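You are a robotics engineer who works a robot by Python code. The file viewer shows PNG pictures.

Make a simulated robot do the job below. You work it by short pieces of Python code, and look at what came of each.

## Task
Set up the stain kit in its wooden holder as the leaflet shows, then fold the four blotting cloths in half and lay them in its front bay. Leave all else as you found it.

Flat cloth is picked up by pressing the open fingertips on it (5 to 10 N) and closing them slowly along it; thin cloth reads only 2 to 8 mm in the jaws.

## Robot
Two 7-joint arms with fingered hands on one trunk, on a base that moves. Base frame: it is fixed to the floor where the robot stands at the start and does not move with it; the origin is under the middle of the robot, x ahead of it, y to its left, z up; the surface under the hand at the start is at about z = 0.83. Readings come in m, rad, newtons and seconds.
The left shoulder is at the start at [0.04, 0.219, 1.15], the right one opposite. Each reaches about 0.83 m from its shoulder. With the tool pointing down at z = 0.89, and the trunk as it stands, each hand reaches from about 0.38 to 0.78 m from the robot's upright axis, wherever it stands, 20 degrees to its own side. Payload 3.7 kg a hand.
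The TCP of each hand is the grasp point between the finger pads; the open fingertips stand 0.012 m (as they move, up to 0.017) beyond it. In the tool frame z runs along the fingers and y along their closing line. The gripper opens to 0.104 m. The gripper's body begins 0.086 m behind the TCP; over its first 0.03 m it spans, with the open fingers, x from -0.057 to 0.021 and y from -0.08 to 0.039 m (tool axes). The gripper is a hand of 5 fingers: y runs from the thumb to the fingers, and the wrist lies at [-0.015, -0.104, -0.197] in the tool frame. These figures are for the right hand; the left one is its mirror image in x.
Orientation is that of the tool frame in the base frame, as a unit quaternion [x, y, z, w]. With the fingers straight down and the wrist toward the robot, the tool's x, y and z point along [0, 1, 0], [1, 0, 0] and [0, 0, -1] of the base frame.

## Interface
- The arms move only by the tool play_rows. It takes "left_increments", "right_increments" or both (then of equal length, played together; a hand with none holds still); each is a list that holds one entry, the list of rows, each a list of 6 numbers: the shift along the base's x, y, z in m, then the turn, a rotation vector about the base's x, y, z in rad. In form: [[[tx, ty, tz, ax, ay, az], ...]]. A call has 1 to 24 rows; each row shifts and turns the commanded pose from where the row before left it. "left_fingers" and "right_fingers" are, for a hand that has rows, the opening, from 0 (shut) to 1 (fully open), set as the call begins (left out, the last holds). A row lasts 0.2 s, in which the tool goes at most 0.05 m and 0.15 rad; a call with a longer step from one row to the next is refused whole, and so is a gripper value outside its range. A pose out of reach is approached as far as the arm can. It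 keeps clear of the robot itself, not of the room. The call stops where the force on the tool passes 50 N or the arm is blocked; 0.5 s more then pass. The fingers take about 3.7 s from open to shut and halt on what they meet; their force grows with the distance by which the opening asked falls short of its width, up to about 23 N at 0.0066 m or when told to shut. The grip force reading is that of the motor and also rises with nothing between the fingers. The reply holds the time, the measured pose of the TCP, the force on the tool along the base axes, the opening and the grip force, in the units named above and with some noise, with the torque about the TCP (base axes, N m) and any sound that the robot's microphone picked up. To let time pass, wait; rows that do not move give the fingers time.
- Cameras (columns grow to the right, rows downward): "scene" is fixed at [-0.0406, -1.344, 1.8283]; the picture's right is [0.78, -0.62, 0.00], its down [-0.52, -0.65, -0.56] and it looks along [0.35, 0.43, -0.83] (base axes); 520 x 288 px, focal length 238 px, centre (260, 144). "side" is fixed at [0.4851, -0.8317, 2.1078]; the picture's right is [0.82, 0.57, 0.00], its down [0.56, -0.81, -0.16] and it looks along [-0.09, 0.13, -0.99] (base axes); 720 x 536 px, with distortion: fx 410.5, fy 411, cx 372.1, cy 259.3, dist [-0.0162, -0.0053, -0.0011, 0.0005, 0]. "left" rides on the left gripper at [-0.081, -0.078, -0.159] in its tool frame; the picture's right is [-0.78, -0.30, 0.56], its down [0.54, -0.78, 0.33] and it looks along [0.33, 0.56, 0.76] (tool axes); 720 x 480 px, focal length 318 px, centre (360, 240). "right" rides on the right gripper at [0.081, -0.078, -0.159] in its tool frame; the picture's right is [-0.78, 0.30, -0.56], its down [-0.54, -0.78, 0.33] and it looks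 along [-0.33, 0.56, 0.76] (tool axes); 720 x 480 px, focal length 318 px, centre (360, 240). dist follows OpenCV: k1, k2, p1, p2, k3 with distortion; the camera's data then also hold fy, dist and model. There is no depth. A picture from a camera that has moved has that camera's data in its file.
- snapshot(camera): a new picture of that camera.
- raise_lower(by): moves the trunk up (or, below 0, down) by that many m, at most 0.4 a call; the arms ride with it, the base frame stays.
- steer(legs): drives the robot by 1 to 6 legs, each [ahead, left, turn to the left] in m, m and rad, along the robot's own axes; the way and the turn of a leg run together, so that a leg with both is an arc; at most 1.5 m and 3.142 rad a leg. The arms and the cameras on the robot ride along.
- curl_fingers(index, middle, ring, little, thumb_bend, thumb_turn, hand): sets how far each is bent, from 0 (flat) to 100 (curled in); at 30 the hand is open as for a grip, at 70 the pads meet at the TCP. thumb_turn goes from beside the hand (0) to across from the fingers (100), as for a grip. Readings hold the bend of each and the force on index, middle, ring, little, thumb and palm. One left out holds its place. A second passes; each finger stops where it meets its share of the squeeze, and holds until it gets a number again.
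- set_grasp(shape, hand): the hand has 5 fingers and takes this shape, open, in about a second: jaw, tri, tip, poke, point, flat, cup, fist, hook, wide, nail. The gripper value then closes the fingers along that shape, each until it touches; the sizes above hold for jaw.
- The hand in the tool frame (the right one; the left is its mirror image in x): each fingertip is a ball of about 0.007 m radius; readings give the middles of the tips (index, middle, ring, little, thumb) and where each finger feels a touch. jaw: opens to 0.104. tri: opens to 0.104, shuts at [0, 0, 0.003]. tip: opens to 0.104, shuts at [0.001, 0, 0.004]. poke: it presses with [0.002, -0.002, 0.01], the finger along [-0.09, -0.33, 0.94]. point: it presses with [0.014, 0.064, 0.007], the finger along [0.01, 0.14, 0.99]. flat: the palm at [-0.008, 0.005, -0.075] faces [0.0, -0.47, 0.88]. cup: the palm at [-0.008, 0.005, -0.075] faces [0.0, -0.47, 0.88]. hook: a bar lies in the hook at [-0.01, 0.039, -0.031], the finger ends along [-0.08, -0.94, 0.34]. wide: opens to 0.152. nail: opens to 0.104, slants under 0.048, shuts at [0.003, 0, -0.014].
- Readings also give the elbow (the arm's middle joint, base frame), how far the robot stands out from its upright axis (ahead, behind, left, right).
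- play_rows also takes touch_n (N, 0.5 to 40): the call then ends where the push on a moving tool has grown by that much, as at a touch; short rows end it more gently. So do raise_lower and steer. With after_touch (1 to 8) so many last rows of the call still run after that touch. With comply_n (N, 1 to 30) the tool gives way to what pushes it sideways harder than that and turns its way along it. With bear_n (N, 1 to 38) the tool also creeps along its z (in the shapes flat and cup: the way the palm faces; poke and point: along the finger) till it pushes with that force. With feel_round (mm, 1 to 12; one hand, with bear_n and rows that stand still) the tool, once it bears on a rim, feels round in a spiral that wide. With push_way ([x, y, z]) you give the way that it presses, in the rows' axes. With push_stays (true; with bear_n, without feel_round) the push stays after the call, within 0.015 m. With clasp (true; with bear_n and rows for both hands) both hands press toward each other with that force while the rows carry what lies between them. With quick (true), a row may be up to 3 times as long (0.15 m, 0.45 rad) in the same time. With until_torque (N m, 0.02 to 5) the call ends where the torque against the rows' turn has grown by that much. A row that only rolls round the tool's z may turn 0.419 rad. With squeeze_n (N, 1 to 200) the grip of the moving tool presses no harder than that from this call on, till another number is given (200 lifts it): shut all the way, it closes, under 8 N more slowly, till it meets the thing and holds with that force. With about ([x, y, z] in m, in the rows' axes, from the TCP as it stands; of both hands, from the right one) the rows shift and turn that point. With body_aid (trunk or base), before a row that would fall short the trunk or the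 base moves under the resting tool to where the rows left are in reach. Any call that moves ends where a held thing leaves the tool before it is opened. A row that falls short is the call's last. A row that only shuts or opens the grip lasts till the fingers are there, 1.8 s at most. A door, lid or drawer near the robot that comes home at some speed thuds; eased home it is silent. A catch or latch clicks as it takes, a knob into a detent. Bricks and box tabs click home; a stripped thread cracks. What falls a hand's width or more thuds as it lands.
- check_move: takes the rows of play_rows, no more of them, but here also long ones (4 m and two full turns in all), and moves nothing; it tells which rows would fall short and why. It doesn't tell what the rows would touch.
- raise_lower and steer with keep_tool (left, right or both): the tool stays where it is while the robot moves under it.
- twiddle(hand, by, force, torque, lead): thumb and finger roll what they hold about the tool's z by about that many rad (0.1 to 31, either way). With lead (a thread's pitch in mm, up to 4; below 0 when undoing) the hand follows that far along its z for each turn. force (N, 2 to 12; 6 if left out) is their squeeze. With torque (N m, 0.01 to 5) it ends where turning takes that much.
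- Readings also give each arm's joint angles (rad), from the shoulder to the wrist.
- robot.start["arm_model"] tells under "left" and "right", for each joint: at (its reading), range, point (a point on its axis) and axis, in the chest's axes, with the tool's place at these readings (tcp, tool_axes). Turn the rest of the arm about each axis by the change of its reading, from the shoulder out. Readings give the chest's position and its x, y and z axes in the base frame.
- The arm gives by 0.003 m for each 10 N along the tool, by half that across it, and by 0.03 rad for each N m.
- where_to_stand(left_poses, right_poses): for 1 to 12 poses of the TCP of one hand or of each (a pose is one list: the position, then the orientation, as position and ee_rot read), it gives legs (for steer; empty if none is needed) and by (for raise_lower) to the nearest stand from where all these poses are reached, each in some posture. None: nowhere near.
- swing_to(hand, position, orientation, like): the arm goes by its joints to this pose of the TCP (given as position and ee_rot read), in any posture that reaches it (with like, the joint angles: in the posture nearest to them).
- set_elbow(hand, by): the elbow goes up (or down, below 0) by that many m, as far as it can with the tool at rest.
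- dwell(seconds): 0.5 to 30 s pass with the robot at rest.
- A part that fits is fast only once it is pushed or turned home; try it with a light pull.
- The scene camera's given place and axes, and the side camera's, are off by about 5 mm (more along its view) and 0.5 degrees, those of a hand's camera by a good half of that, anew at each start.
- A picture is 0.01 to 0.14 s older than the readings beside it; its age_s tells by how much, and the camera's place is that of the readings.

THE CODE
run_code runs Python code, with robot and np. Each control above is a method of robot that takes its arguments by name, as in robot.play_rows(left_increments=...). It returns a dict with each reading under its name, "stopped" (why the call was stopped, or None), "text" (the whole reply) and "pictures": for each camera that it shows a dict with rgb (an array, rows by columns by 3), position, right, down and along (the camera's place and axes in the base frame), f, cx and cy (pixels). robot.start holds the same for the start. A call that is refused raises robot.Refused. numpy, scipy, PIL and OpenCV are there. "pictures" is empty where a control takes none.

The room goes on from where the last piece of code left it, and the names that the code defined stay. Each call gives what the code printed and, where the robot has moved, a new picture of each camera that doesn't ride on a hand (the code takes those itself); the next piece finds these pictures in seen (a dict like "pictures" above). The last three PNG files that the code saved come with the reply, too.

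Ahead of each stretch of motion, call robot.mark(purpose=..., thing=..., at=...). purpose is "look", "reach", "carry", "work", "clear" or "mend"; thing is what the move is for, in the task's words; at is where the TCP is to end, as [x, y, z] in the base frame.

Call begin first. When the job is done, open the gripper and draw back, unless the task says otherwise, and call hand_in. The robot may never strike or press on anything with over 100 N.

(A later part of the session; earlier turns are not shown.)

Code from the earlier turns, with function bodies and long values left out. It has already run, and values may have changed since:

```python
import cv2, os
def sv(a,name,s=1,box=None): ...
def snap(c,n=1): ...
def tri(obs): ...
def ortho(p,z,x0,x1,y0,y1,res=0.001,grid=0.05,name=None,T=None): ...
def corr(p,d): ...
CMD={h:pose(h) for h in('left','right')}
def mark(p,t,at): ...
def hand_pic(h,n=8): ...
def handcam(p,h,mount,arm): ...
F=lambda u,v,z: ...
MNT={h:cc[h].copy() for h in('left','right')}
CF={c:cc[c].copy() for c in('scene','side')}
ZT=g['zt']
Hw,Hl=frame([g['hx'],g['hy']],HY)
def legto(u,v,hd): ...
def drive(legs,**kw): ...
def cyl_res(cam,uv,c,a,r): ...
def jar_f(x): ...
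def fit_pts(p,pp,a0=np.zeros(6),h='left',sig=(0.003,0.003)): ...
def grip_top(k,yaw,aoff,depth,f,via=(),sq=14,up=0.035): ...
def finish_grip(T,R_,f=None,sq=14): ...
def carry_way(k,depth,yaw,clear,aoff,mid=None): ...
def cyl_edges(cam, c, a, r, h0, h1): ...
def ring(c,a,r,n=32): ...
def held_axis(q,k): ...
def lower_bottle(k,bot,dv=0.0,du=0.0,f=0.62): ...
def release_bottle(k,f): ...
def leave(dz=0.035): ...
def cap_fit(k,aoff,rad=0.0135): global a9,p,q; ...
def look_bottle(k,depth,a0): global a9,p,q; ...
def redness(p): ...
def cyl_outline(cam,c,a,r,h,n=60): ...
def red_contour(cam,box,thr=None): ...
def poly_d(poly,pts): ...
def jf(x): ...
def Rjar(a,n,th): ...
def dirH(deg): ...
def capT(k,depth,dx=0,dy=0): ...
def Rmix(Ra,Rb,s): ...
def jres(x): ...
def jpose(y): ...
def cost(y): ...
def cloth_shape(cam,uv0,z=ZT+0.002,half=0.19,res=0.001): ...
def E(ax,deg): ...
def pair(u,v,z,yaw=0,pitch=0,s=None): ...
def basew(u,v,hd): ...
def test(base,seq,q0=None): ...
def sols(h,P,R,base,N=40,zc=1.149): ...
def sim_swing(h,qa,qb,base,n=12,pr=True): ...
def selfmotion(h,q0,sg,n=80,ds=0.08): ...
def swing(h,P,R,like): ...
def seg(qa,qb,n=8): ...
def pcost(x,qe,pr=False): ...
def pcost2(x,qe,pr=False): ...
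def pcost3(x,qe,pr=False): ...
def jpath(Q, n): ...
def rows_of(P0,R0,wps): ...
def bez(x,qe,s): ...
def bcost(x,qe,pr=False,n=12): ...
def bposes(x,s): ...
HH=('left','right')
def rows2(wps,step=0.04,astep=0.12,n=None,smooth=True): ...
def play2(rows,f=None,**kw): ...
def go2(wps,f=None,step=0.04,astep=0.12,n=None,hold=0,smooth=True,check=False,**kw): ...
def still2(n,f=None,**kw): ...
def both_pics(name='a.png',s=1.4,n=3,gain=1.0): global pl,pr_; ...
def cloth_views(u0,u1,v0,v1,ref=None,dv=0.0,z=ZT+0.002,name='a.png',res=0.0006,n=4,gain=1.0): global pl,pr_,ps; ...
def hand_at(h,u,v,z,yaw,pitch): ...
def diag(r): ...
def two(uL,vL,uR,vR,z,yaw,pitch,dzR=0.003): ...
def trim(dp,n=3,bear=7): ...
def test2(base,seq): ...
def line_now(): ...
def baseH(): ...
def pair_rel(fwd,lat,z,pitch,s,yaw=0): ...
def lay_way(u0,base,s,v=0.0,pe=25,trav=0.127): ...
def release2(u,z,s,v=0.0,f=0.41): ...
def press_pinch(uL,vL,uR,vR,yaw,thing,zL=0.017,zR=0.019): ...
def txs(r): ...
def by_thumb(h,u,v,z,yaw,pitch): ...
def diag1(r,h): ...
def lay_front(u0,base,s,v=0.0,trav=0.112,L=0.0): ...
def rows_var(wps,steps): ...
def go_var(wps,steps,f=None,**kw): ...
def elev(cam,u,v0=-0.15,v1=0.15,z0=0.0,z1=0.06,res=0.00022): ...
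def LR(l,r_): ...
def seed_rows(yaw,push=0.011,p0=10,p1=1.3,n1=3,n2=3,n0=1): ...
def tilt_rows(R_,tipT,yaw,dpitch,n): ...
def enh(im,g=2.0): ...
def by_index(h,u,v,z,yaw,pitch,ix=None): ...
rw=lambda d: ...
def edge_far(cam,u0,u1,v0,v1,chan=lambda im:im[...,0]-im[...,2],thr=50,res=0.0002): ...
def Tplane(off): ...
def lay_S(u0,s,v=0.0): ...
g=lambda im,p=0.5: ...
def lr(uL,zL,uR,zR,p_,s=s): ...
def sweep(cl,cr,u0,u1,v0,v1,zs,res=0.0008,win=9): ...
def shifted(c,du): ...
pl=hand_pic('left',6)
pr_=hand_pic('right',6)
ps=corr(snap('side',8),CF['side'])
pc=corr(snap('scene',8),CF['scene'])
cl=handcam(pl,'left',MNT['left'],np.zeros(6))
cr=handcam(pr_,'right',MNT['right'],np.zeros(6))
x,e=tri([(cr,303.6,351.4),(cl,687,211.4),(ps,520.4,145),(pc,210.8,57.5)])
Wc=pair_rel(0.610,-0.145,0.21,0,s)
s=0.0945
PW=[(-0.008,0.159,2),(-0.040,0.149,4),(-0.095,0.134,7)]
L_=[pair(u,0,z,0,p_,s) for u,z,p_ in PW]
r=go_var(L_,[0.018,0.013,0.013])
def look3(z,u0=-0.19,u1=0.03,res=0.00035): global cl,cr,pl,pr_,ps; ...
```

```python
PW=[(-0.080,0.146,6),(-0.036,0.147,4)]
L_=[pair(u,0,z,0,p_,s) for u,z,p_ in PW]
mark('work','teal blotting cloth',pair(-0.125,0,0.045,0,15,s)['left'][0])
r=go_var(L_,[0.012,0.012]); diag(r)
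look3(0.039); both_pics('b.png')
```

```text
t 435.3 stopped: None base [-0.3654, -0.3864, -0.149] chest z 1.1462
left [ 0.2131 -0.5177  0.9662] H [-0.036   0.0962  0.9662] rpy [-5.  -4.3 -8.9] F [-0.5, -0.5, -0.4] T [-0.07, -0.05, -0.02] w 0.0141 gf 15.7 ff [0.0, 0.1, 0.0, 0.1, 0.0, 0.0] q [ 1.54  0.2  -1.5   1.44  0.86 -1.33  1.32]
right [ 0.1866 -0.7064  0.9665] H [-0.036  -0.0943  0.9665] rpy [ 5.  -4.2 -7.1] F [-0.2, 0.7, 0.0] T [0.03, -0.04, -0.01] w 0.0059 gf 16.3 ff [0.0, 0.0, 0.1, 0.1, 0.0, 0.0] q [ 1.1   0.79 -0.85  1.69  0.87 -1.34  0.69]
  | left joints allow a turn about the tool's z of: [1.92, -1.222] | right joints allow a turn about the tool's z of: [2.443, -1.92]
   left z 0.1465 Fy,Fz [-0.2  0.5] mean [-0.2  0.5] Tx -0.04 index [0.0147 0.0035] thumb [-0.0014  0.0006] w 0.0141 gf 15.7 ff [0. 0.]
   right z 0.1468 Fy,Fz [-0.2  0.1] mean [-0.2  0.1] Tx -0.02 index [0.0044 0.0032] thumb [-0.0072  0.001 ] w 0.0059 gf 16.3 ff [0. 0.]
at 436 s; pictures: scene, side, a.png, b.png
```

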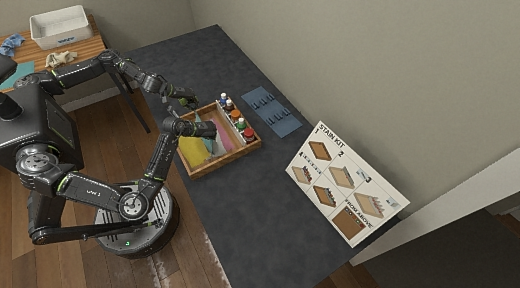

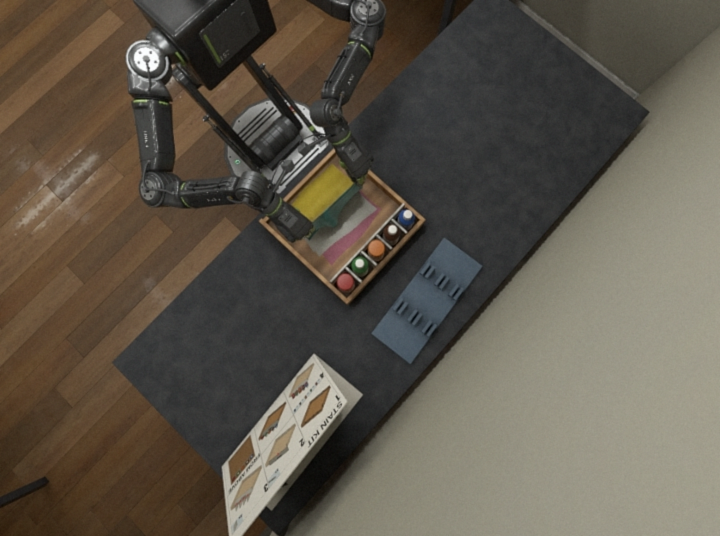

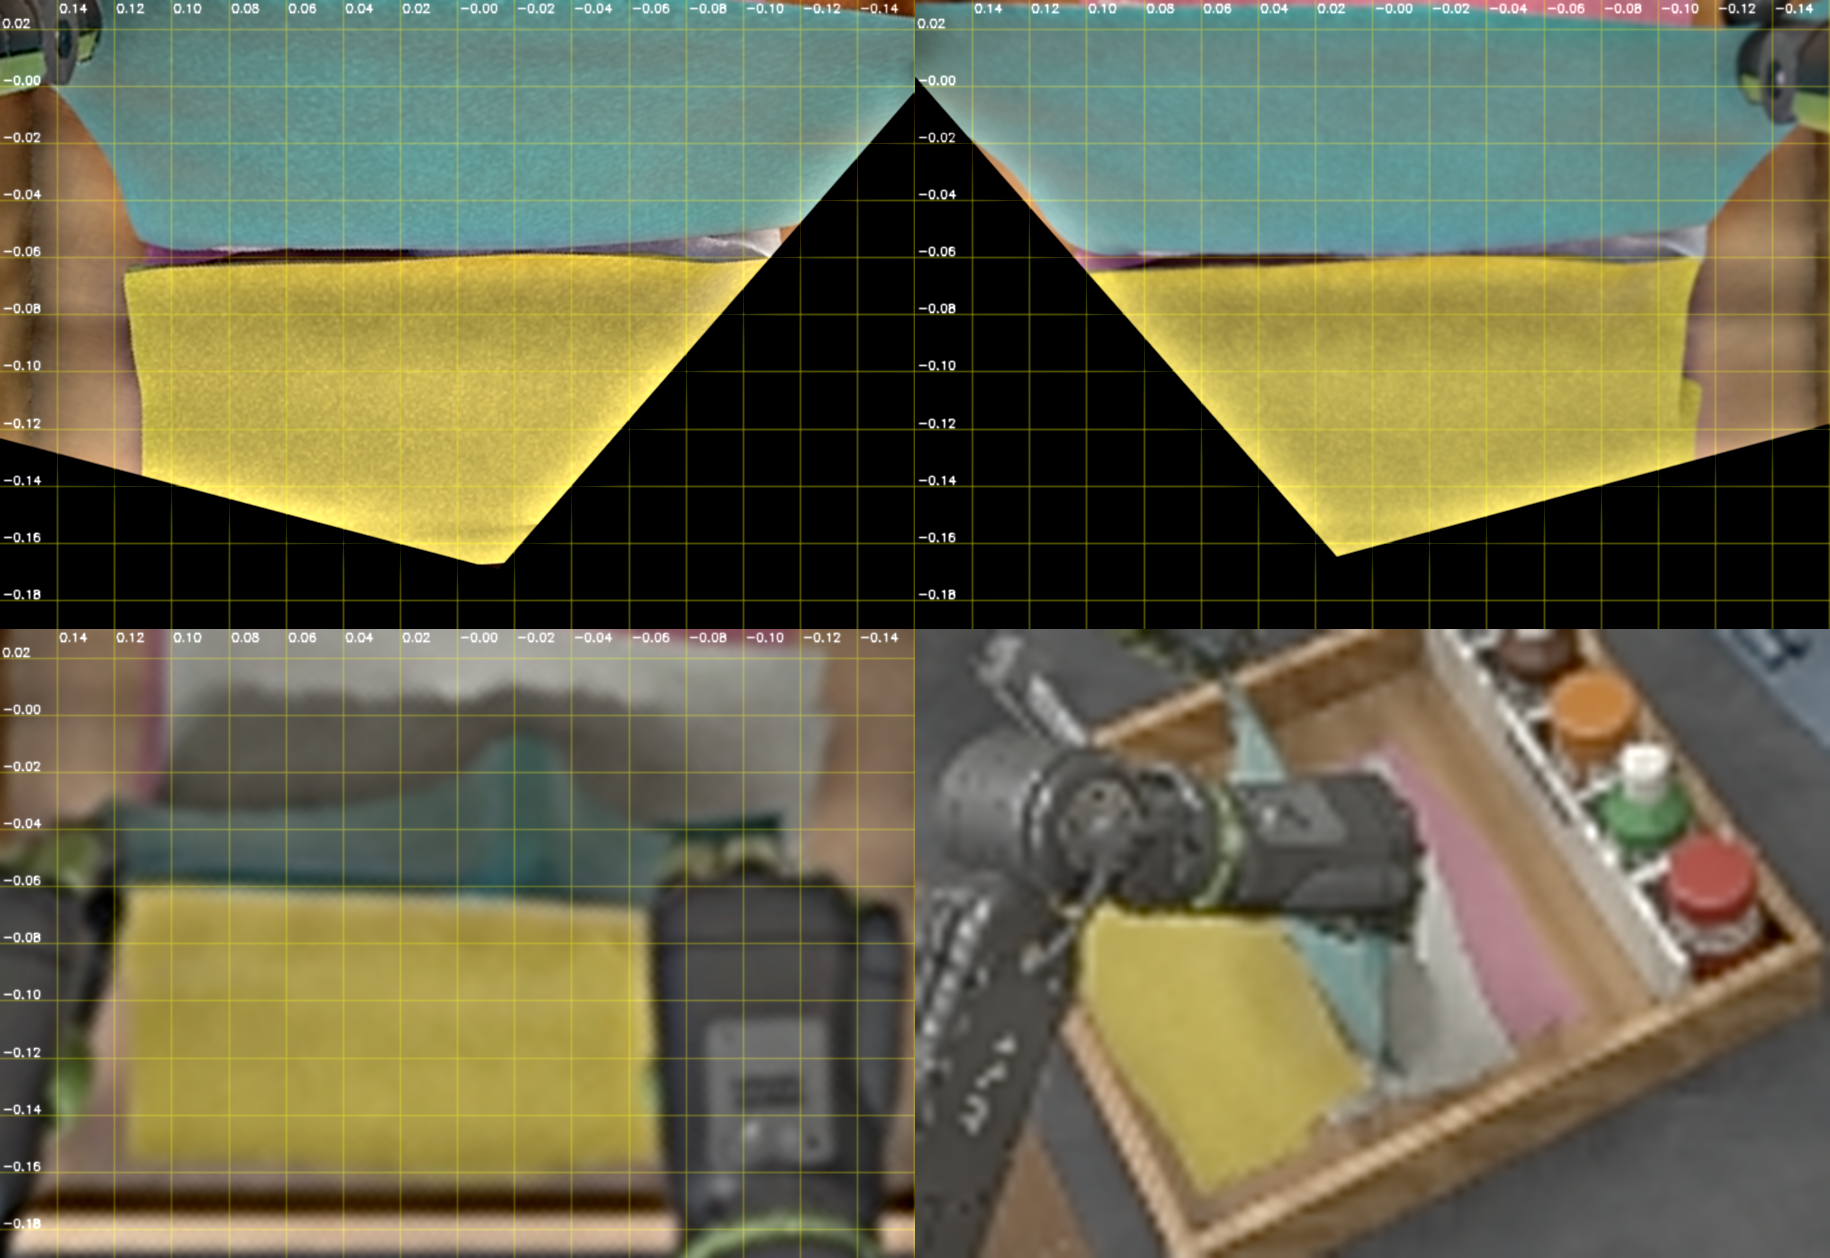

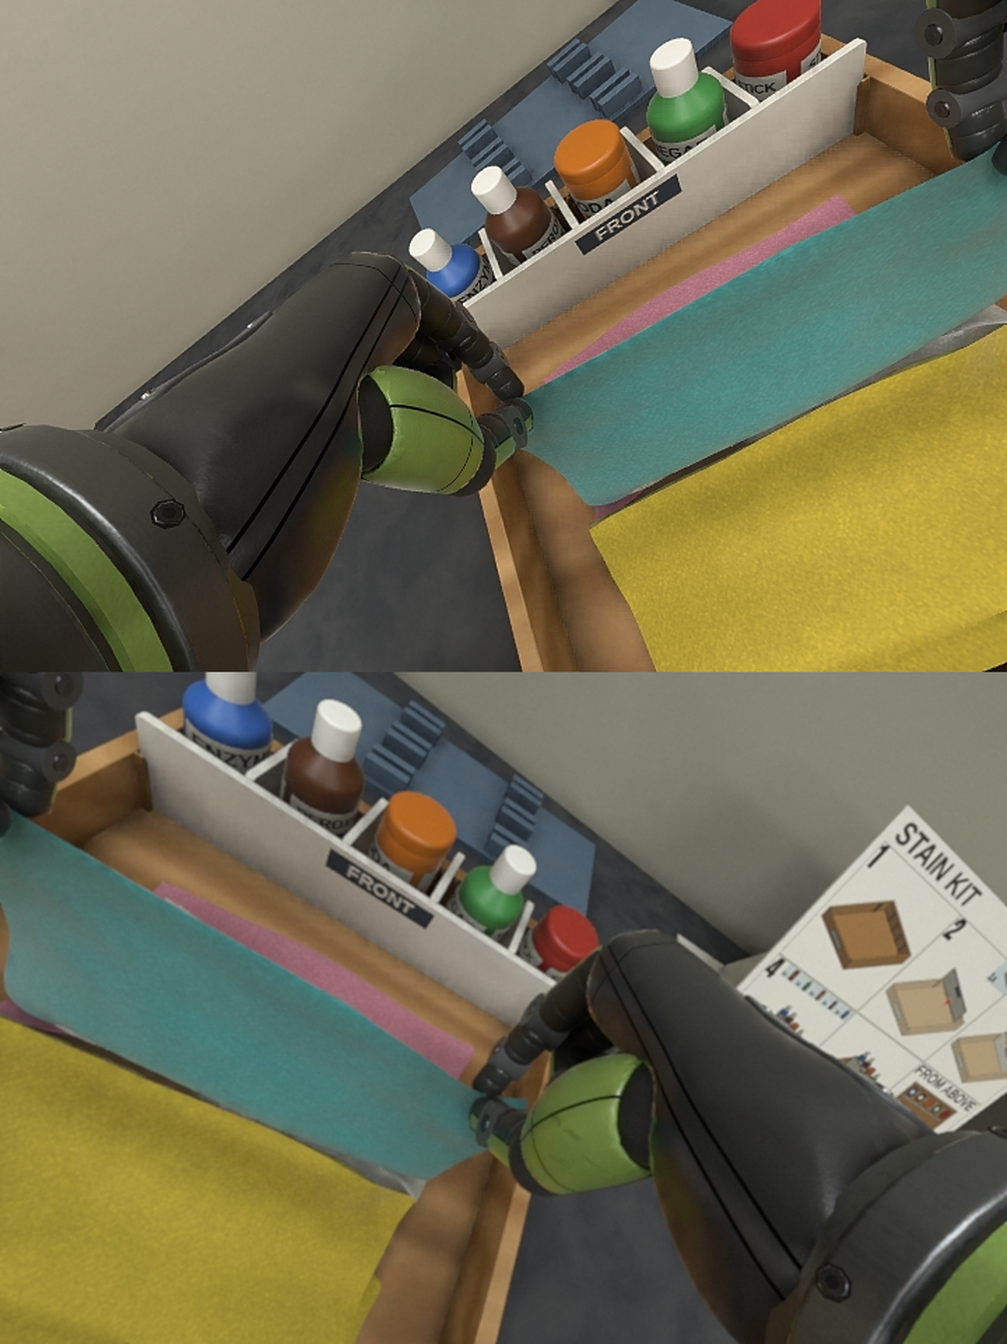

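```python
L_=[lr(-0.043,0.139,-0.042,0.141,5),lr(-0.058,0.124,-0.058,0.127,7),lr(-0.080,0.101,-0.081,0.103,10),lr(-0.103,0.075,-0.106,0.076,14),lr(-0.122,0.048,-0.126,0.048,18)]
for w in L_:
    for h,sg in(('left',1),('right',-1)): w[h]=(w[h][0]+(F(0,sg*(0.0945-0.097),0)-F(0,0,0)),w[h][1])
print([Hl(L_[0][h][0]) for h in HH])
mark('carry','teal blotting cloth',L_[-1]['left'][0])
r=go_var(L_,[0.008,0.010,0.013,0.013,0.012]); diag(r)
look3(0.039); both_pics('b.png')
```

```text
[array([-0.043 ,  0.0945,  0.9587]), array([-0.042 , -0.0945,  0.9607])]
t 438.7 stopped: None base [-0.3654, -0.3864, -0.149] chest z 1.1448
left [ 0.1274 -0.5059  0.8678] H [-0.1225  0.096   0.8678] rpy [ -4.8 -18.  -10. ] F [-0.7, -1.1, -0.3] T [-0.05, -0.06, -0.02] w 0.0141 gf 16.2 ff [0.0, 0.0, 0.0, 0.0, 0.0, 0.0] q [ 1.35  0.26 -1.74  1.85  0.32 -1.45  1.77]
right [ 0.0977 -0.6933  0.8676] H [-0.1258 -0.0937  0.8676] rpy [  4.8 -18.2  -8. ] F [0.1, 1.1, 0.1] T [0.03, 0.01, 0.03] w 0.0059 gf 15.6 ff [0.1, 0.0, 0.0, 0.1, 0.0, 0.1] q [ 0.61  1.05 -0.88  2.14  0.32 -1.02  1.13]
  | left joints allow a turn about the tool's z of: [1.571, -1.745] | right joints allow a turn about the tool's z of: [1.222, -0.698]
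   left z 0.0481 Fy,Fz [-0.3  0.4] mean [-0.3  0.4] Tx -0.05 index [0.0147 0.0035] thumb [-0.0014  0.0006] w 0.0141 gf 16.2 ff [0. 0.]
   right z 0.0479 Fy,Fz [0.1 0. ] mean [0.1 0. ] Tx 0.03 index [0.0044 0.0032] thumb [-0.0072  0.001 ] w 0.0059 gf 15.6 ff [0.1 0. ]
at 439 s; pictures: scene, side, a.png, b.png
```

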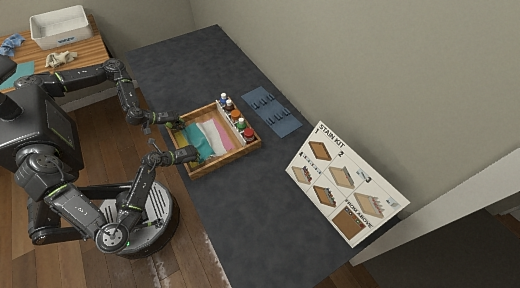

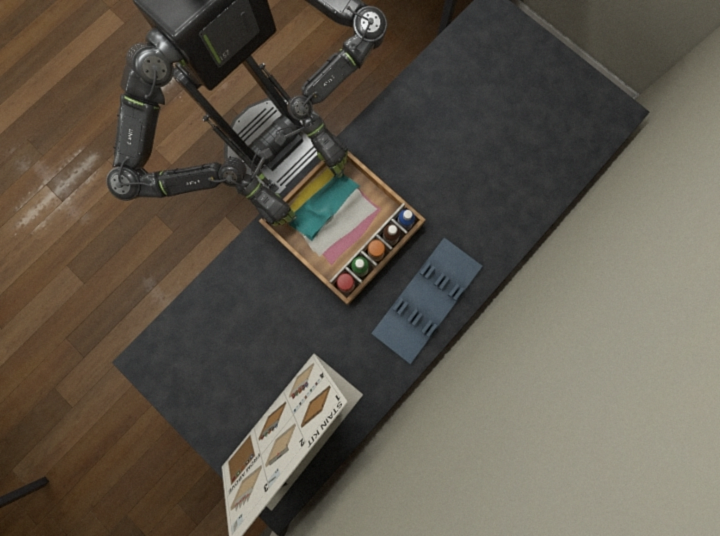

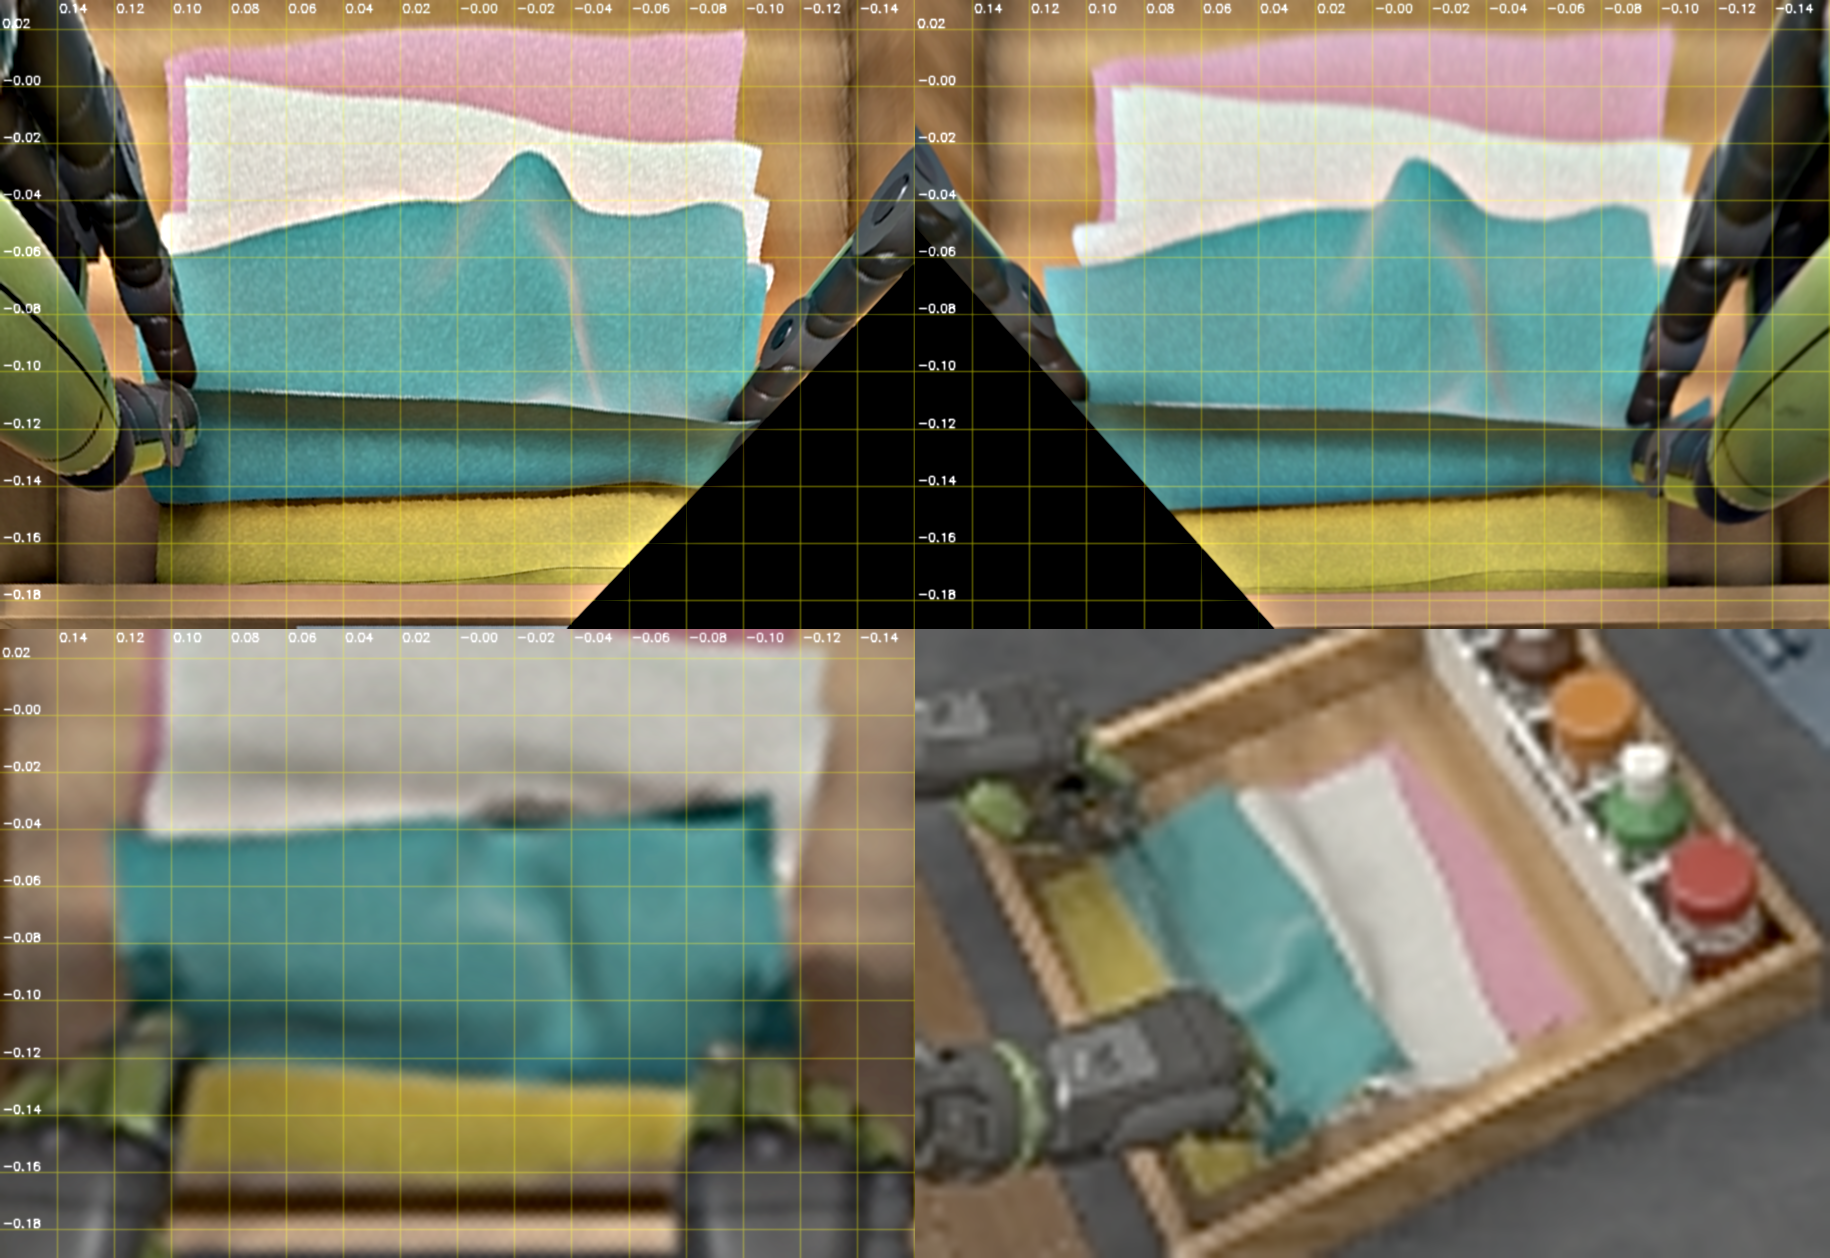

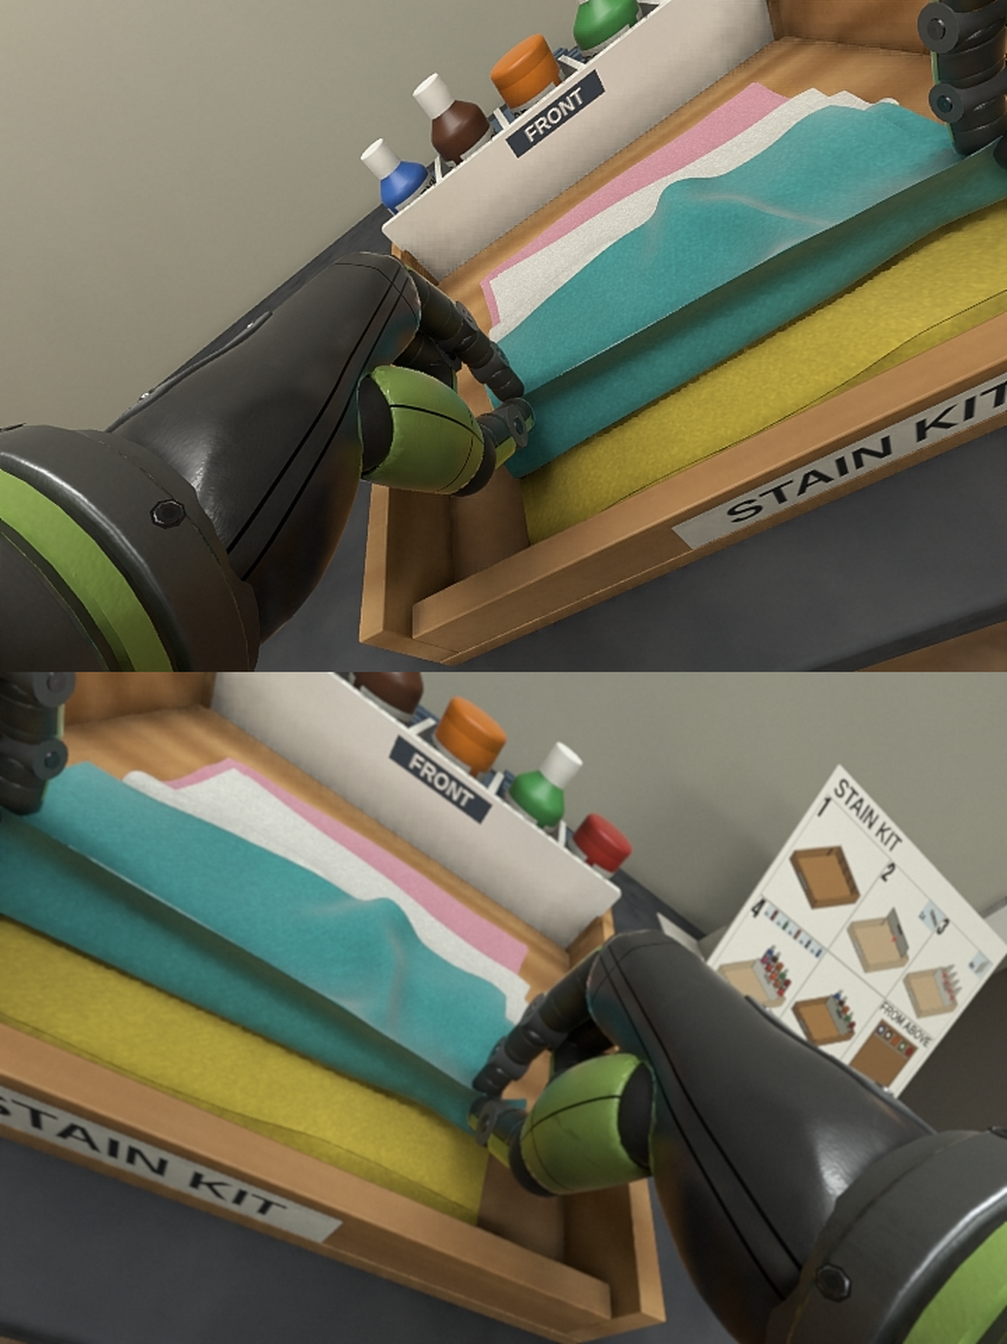

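```python
def lr2(uL,zL,uR,zR,p_): return lr(uL,zL,uR,zR,p_,0.0945)
W=lr2(-0.129,0.045,-0.136,0.045,18)
mark('carry','teal blotting cloth',W['left'][0])
r=go2([W],n=2,smooth=False); diag(r)
W1=lr2(-0.130,0.053,-0.135,0.053,18); W2=lr2(-0.146,0.078,-0.150,0.078,16); W3=lr2(-0.135,0.15,-0.135,0.15,4)
mark('clear','teal blotting cloth',W3['left'][0])
r=go2([W1],f=0.25,n=5,smooth=False,touch_n=8); diag(r)
if not r['stopped']:
    r=go_var([W2,W3],[0.010,0.025]); diag(r)
look3(0.03,u0=-0.19,u1=0.09,res=0.0004); both_pics('b.png')
```

```text
t 439.5 stopped: None base [-0.3654, -0.3864, -0.149] chest z 1.1448
left [ 0.1203 -0.5042  0.8644] H [-0.1298  0.0967  0.8644] rpy [ -4.5 -17.9 -10.9] F [-0.4, -1.8, -0.2] T [-0.06, 0.0, -0.05] w 0.0141 gf 16.3 ff [0.0, 0.0, 0.1, 0.0, 0.1, 0.0] q [ 1.34  0.27 -1.75  1.88  0.31 -1.45  1.77]
right [ 0.0867 -0.6922  0.865 ] H [-0.1369 -0.0942  0.865 ] rpy [  4.9 -18.1  -9.2] F [0.4, 2.0, 0.0] T [0.03, 0.0, 0.01] w 0.0059 gf 16.5 ff [0.1, 0.0, 0.1, 0.0, 0.0, 0.0] q [ 0.58  1.06 -0.87  2.17  0.29 -1.05  1.17]
  | left joints allow a turn about the tool's z of: [1.571, -1.571] | right joints allow a turn about the tool's z of: [1.92, -0.698]
   left z 0.0447 Fy,Fz [0.1 0.5] mean [0.1 0.5] Tx 0.01 index [0.0147 0.0035] thumb [-0.0014  0.0006] w 0.0141 gf 16.3 ff [0.  0.1]
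   right z 0.0453 Fy,Fz [0.2 0.2] mean [0.2 0.2] Tx 0.02 index [0.0044 0.0032] thumb [-0.0072  0.001 ] w 0.0059 gf 16.5 ff [0.1 0. ]
t 441.0 stopped: None base [-0.3654, -0.3864, -0.149] chest z 1.1449
left [ 0.1194 -0.504   0.8723] H [-0.1307  0.0967  0.8723] rpy [ -4.5 -17.9 -10.9] F [-0.3, 0.0, -0.1] T [-0.01, -0.03, 0.01] w 0.0263 gf 0.0 ff [0.0, 0.0, 0.1, 0.0, 0.1, 0.0] q [ 1.35  0.27 -1.74  1.89  0.32 -1.46  1.76]
right [ 0.0883 -0.693   0.8727] H [-0.1352 -0.0947  0.8727] rpy [  5.  -18.1  -8.7] F [0.0, -0.3, 0.1] T [0.04, 0.03, 0.02] w 0.0244 gf 0.1 ff [0.1, 0.0, 0.0, 0.1, 0.1, 0.0] q [ 0.6   1.07 -0.87  2.18  0.32 -1.05  1.15]
  | left joints allow a turn about the tool's z of: [1.571, -1.571] | right joints allow a turn about the tool's z of: [1.047, -0.698]
   left z 0.0526 Fy,Fz [-0.1  0.2] mean [-0.1  0.2] Tx -0.02 index [0.0213 0.0037] thumb [-0.0224  0.002 ] w 0.0263 gf 0.0 ff [0.  0.1]
   right z 0.053 Fy,Fz [ 0.2 -0.1] mean [ 0.2 -0.1] Tx 0.05 index [0.0207 0.0042] thumb [-0.0219  0.0031] w 0.0244 gf 0.1 ff [0.1 0.1]
t 443.1 stopped: None base [-0.3654, -0.3864, -0.149] chest z 1.1456
left [ 0.1143 -0.5031  0.9697] H [-0.1359  0.0969  0.9697] rpy [-4.9 -4.1 -8.8] F [-0.4, -0.2, 0.0] T [0.03, -0.04, 0.03] w 0.0263 gf 0.1 ff [0.0, 0.0, 0.0, 0.0, 0.0, 0.0] q [ 1.53  0.26 -1.48  1.84  0.83 -1.56  1.57]
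right [ 0.0883 -0.6925  0.9699] H [-0.1352 -0.0942  0.9699] rpy [ 5.  -3.9 -7. ] F [0.0, -0.2, -0.4] T [0.04, -0.01, 0.0] w 0.0244 gf 0.0 ff [0.0, 0.1, 0.0, 0.0, 0.0, 0.0] q [ 0.99  1.01 -0.81  2.1   0.92 -1.41  0.89]
  | left joints allow a turn about the tool's z of: [3.665, -2.094] | right joints allow a turn about the tool's z of: [2.094, -3.665]
   left z 0.15 Fy,Fz [-0.1  0.1] mean [-0.1  0.1] Tx -0.02 index [0.0213 0.0037] thumb [-0.0224  0.002 ] w 0.0263 gf 0.1 ff [0. 0.]
   right z 0.1502 Fy,Fz [0.1 0.4] mean [0.1 0.4] Tx 0.01 index [0.0207 0.0042] thumb [-0.0219  0.0031] w 0.0244 gf 0.0 ff [0. 0.]
at 443 s; pictures: scene, side, a.png, b.png
```

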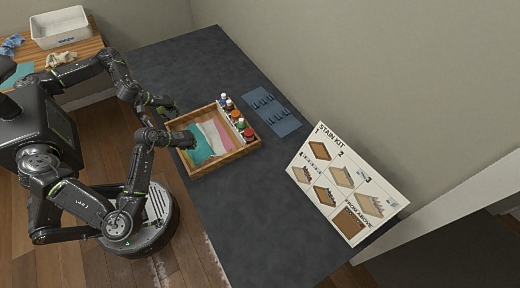

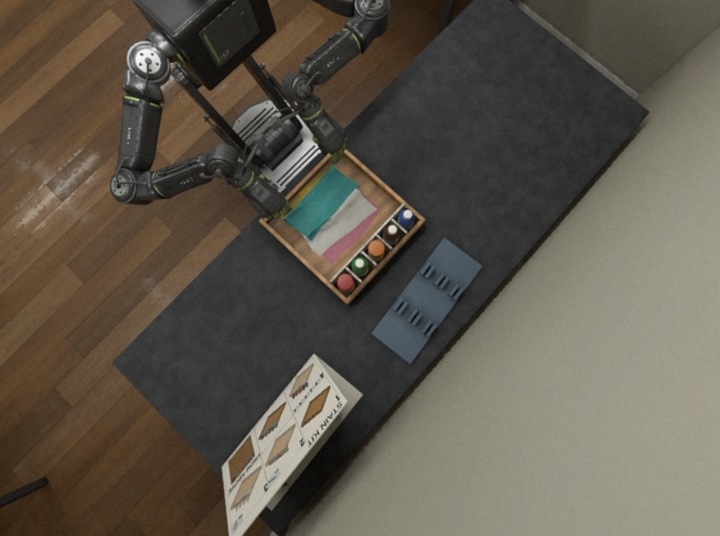

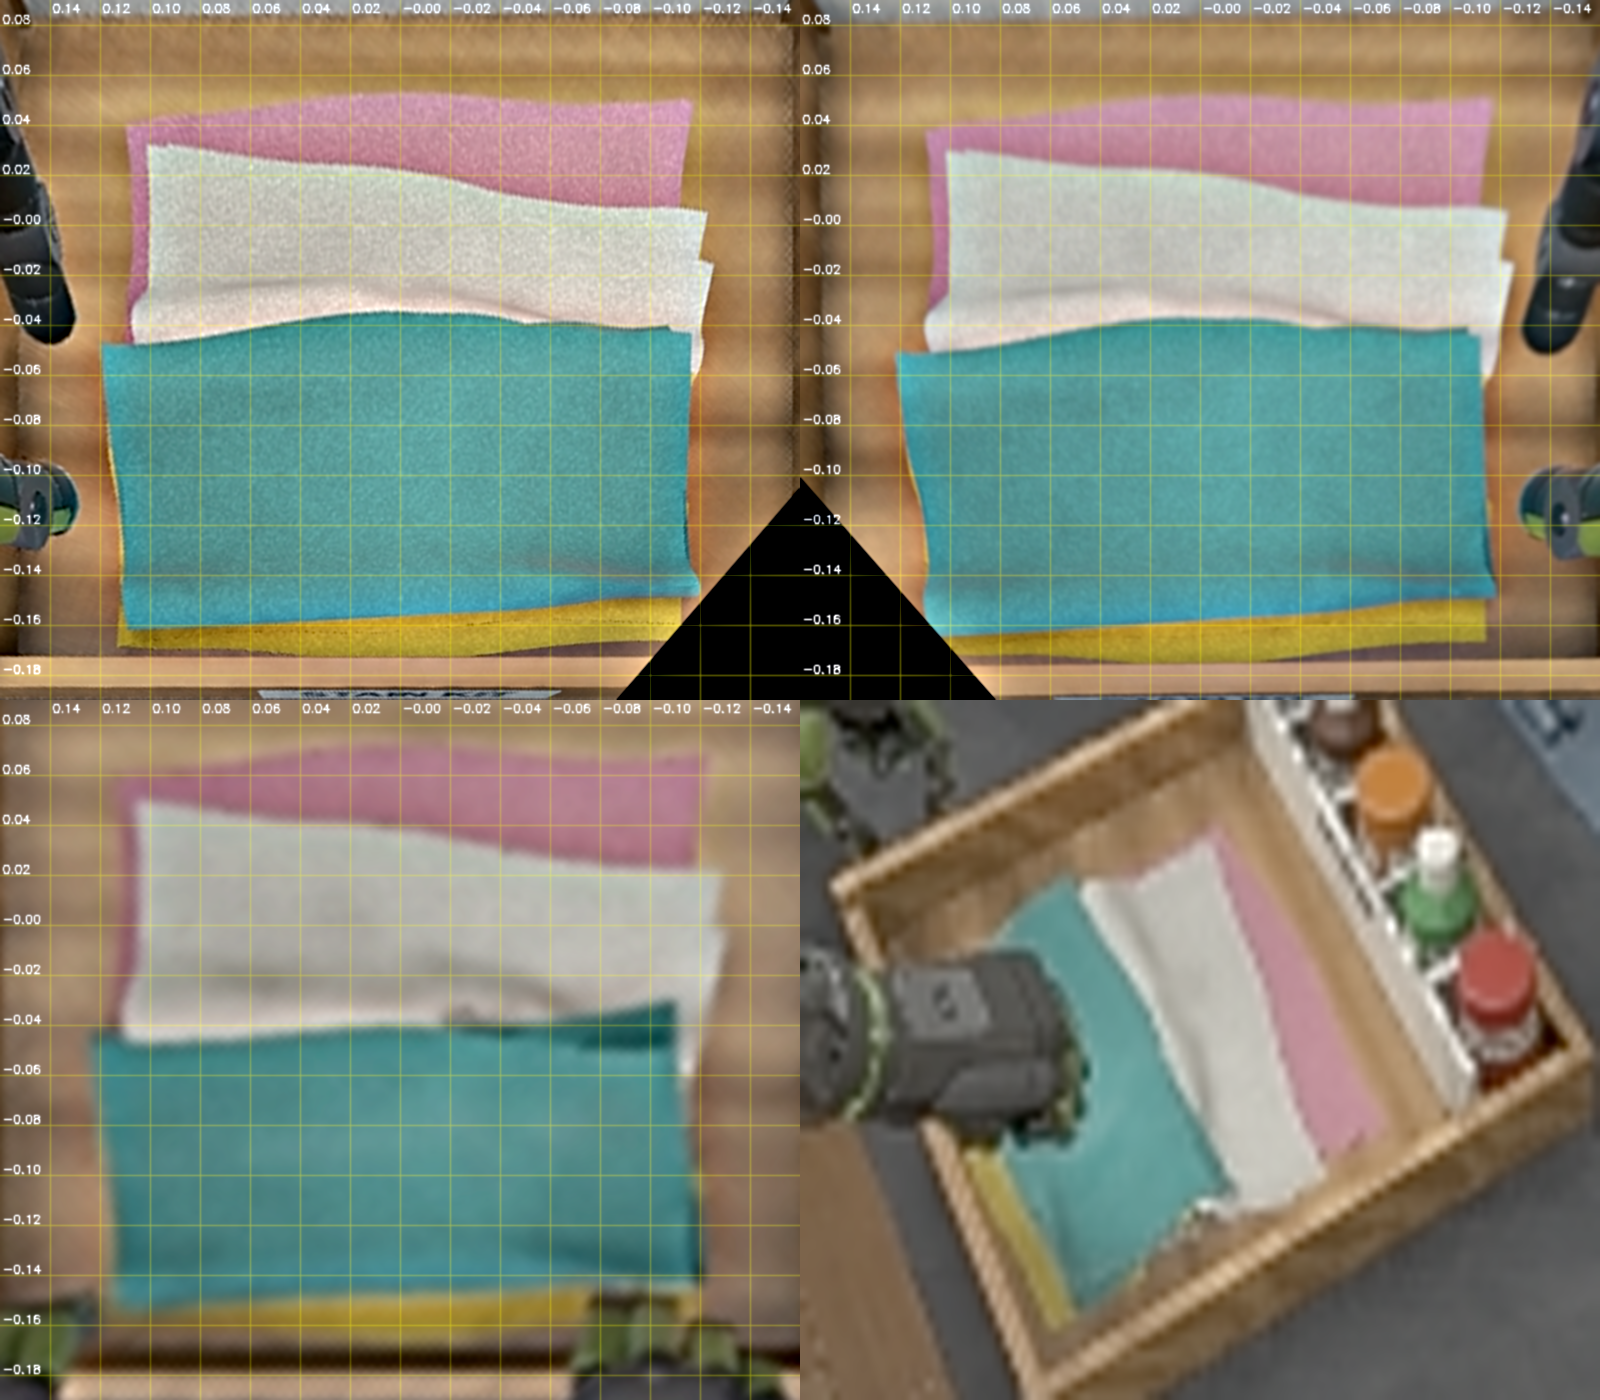

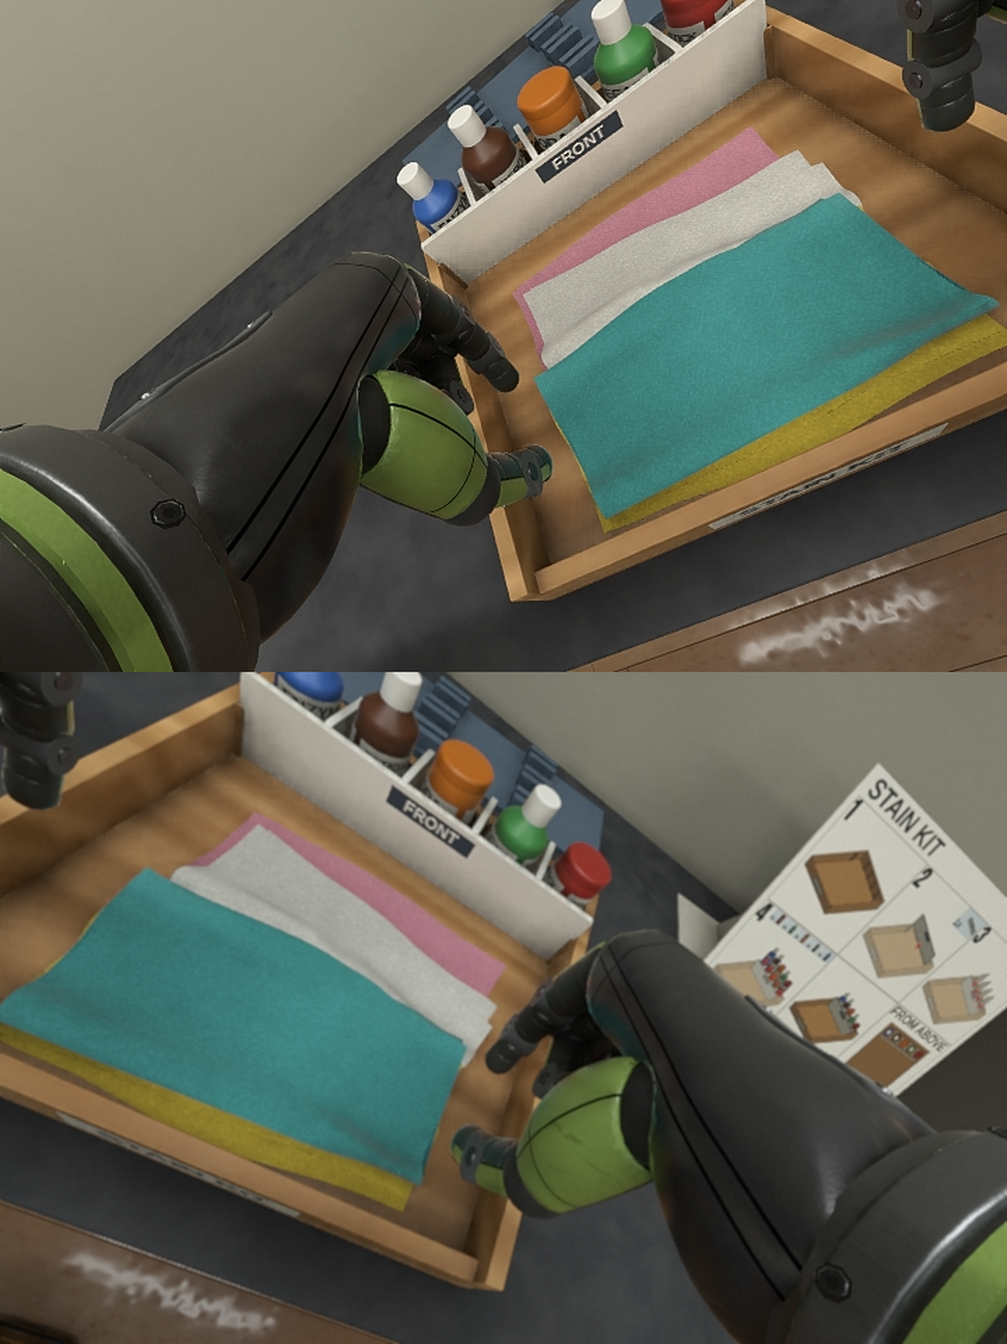

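```python
W={'left':hand_at('left',-0.17,0.22,0.25,0,4),'right':hand_at('right',-0.15,-0.13,0.25,0,2)}
test2(basew(-0.627,0.146,-0.5),[('c',dict(CMD)),('out',W)])
rows=rows2([W],n=12)
ck=robot.check_move(left_increments=[rows['left']],right_increments=[rows['right']])['text']; print(ck)
if ck.startswith('every row'):
    mark('clear','teal blotting cloth',W['left'][0])
    r=go2([W],f=1.0,n=12,hold=2); diag(r)
ps=corr(snap('side',16),CF['side'])
im=ortho(ps,ZT+0.03,-0.24,0.24,-0.24,0.24,0.0005,0,T=Hw)
s0=robot.start['pictures']['side']['rgb']; s1=snap('side',4)['rgb']
sv(np.hstack([np.array(s0).astype(np.uint8),np.array(s1).astype(np.uint8)]),'b.png'); sv(im,'a.png')
both_pics('c.png')
```

```text
left c e0.000 m0.54 q4 1.80 elz 0.35 | out e0.000 m0.41 q4 2.10 elz 0.41
right c e0.000 m0.43 q4 2.08 elz 0.27 | out e0.000 m0.43 q4 2.01 elz 0.32
every row is in reach
left fingertips at the last pose, as now bent (base frame): [[0.118, -0.379, 1.067], [0.092, -0.361, 1.115], [0.091, -0.344, 1.122], [0.092, -0.332, 1.128], [0.076, -0.372, 1.065]]
right fingertips at the last pose, as now bent (base frame): [[0.089, -0.726, 1.067], [0.061, -0.738, 1.116], [0.056, -0.754, 1.123], [0.053, -0.765, 1.128], [0.048, -0.722, 1.066]]
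t 446.0 stopped: None base [-0.3654, -0.3864, -0.149] chest z 1.1443
left [ 0.0974 -0.3747  1.0703] H [-0.1705  0.2217  1.0703] rpy [-4.9 -4.1 -8.8] F [0.0, 0.3, -0.3] T [-0.06, -0.02, -0.02] w 0.104 gf 0.0 ff [0.0, 0.0, 0.1, 0.1, 0.0, 0.1] q [ 1.68  0.65 -1.28  2.12  1.12 -1.66  1.42]
right [ 0.0692 -0.7256  1.07  ] H [-0.1495 -0.1297  1.07  ] rpy [ 5.2 -2.  -7.1] F [-0.2, -0.2, -0.3] T [0.03, -0.04, 0.01] w 0.0999 gf 0.0 ff [0.0, 0.1, 0.1, 0.0, 0.0, 0.1] q [ 1.21  1.04 -0.69  2.02  1.19 -1.63  0.78]
  | left joints allow a turn about the tool's z of: [3.84, -2.269] | right joints allow a turn about the tool's z of: [2.618, -3.316]
   left z 0.2506 Fy,Fz [0.2 0.4] mean [0.  0.3] Tx -0.01 index [0.0588 0.0016] thumb [-0.0596  0.0017] w 0.104 gf 0.0 ff [0. 0.]
   right z 0.2503 Fy,Fz [-0.1  0.3] mean [-0.1  0.1] Tx -0.02 index [0.0541 0.0034] thumb [-0.0597  0.0017] w 0.0999 gf 0.0 ff [0. 0.]
at 446 s; pictures: scene, side, b.png, a.png, c.png
```

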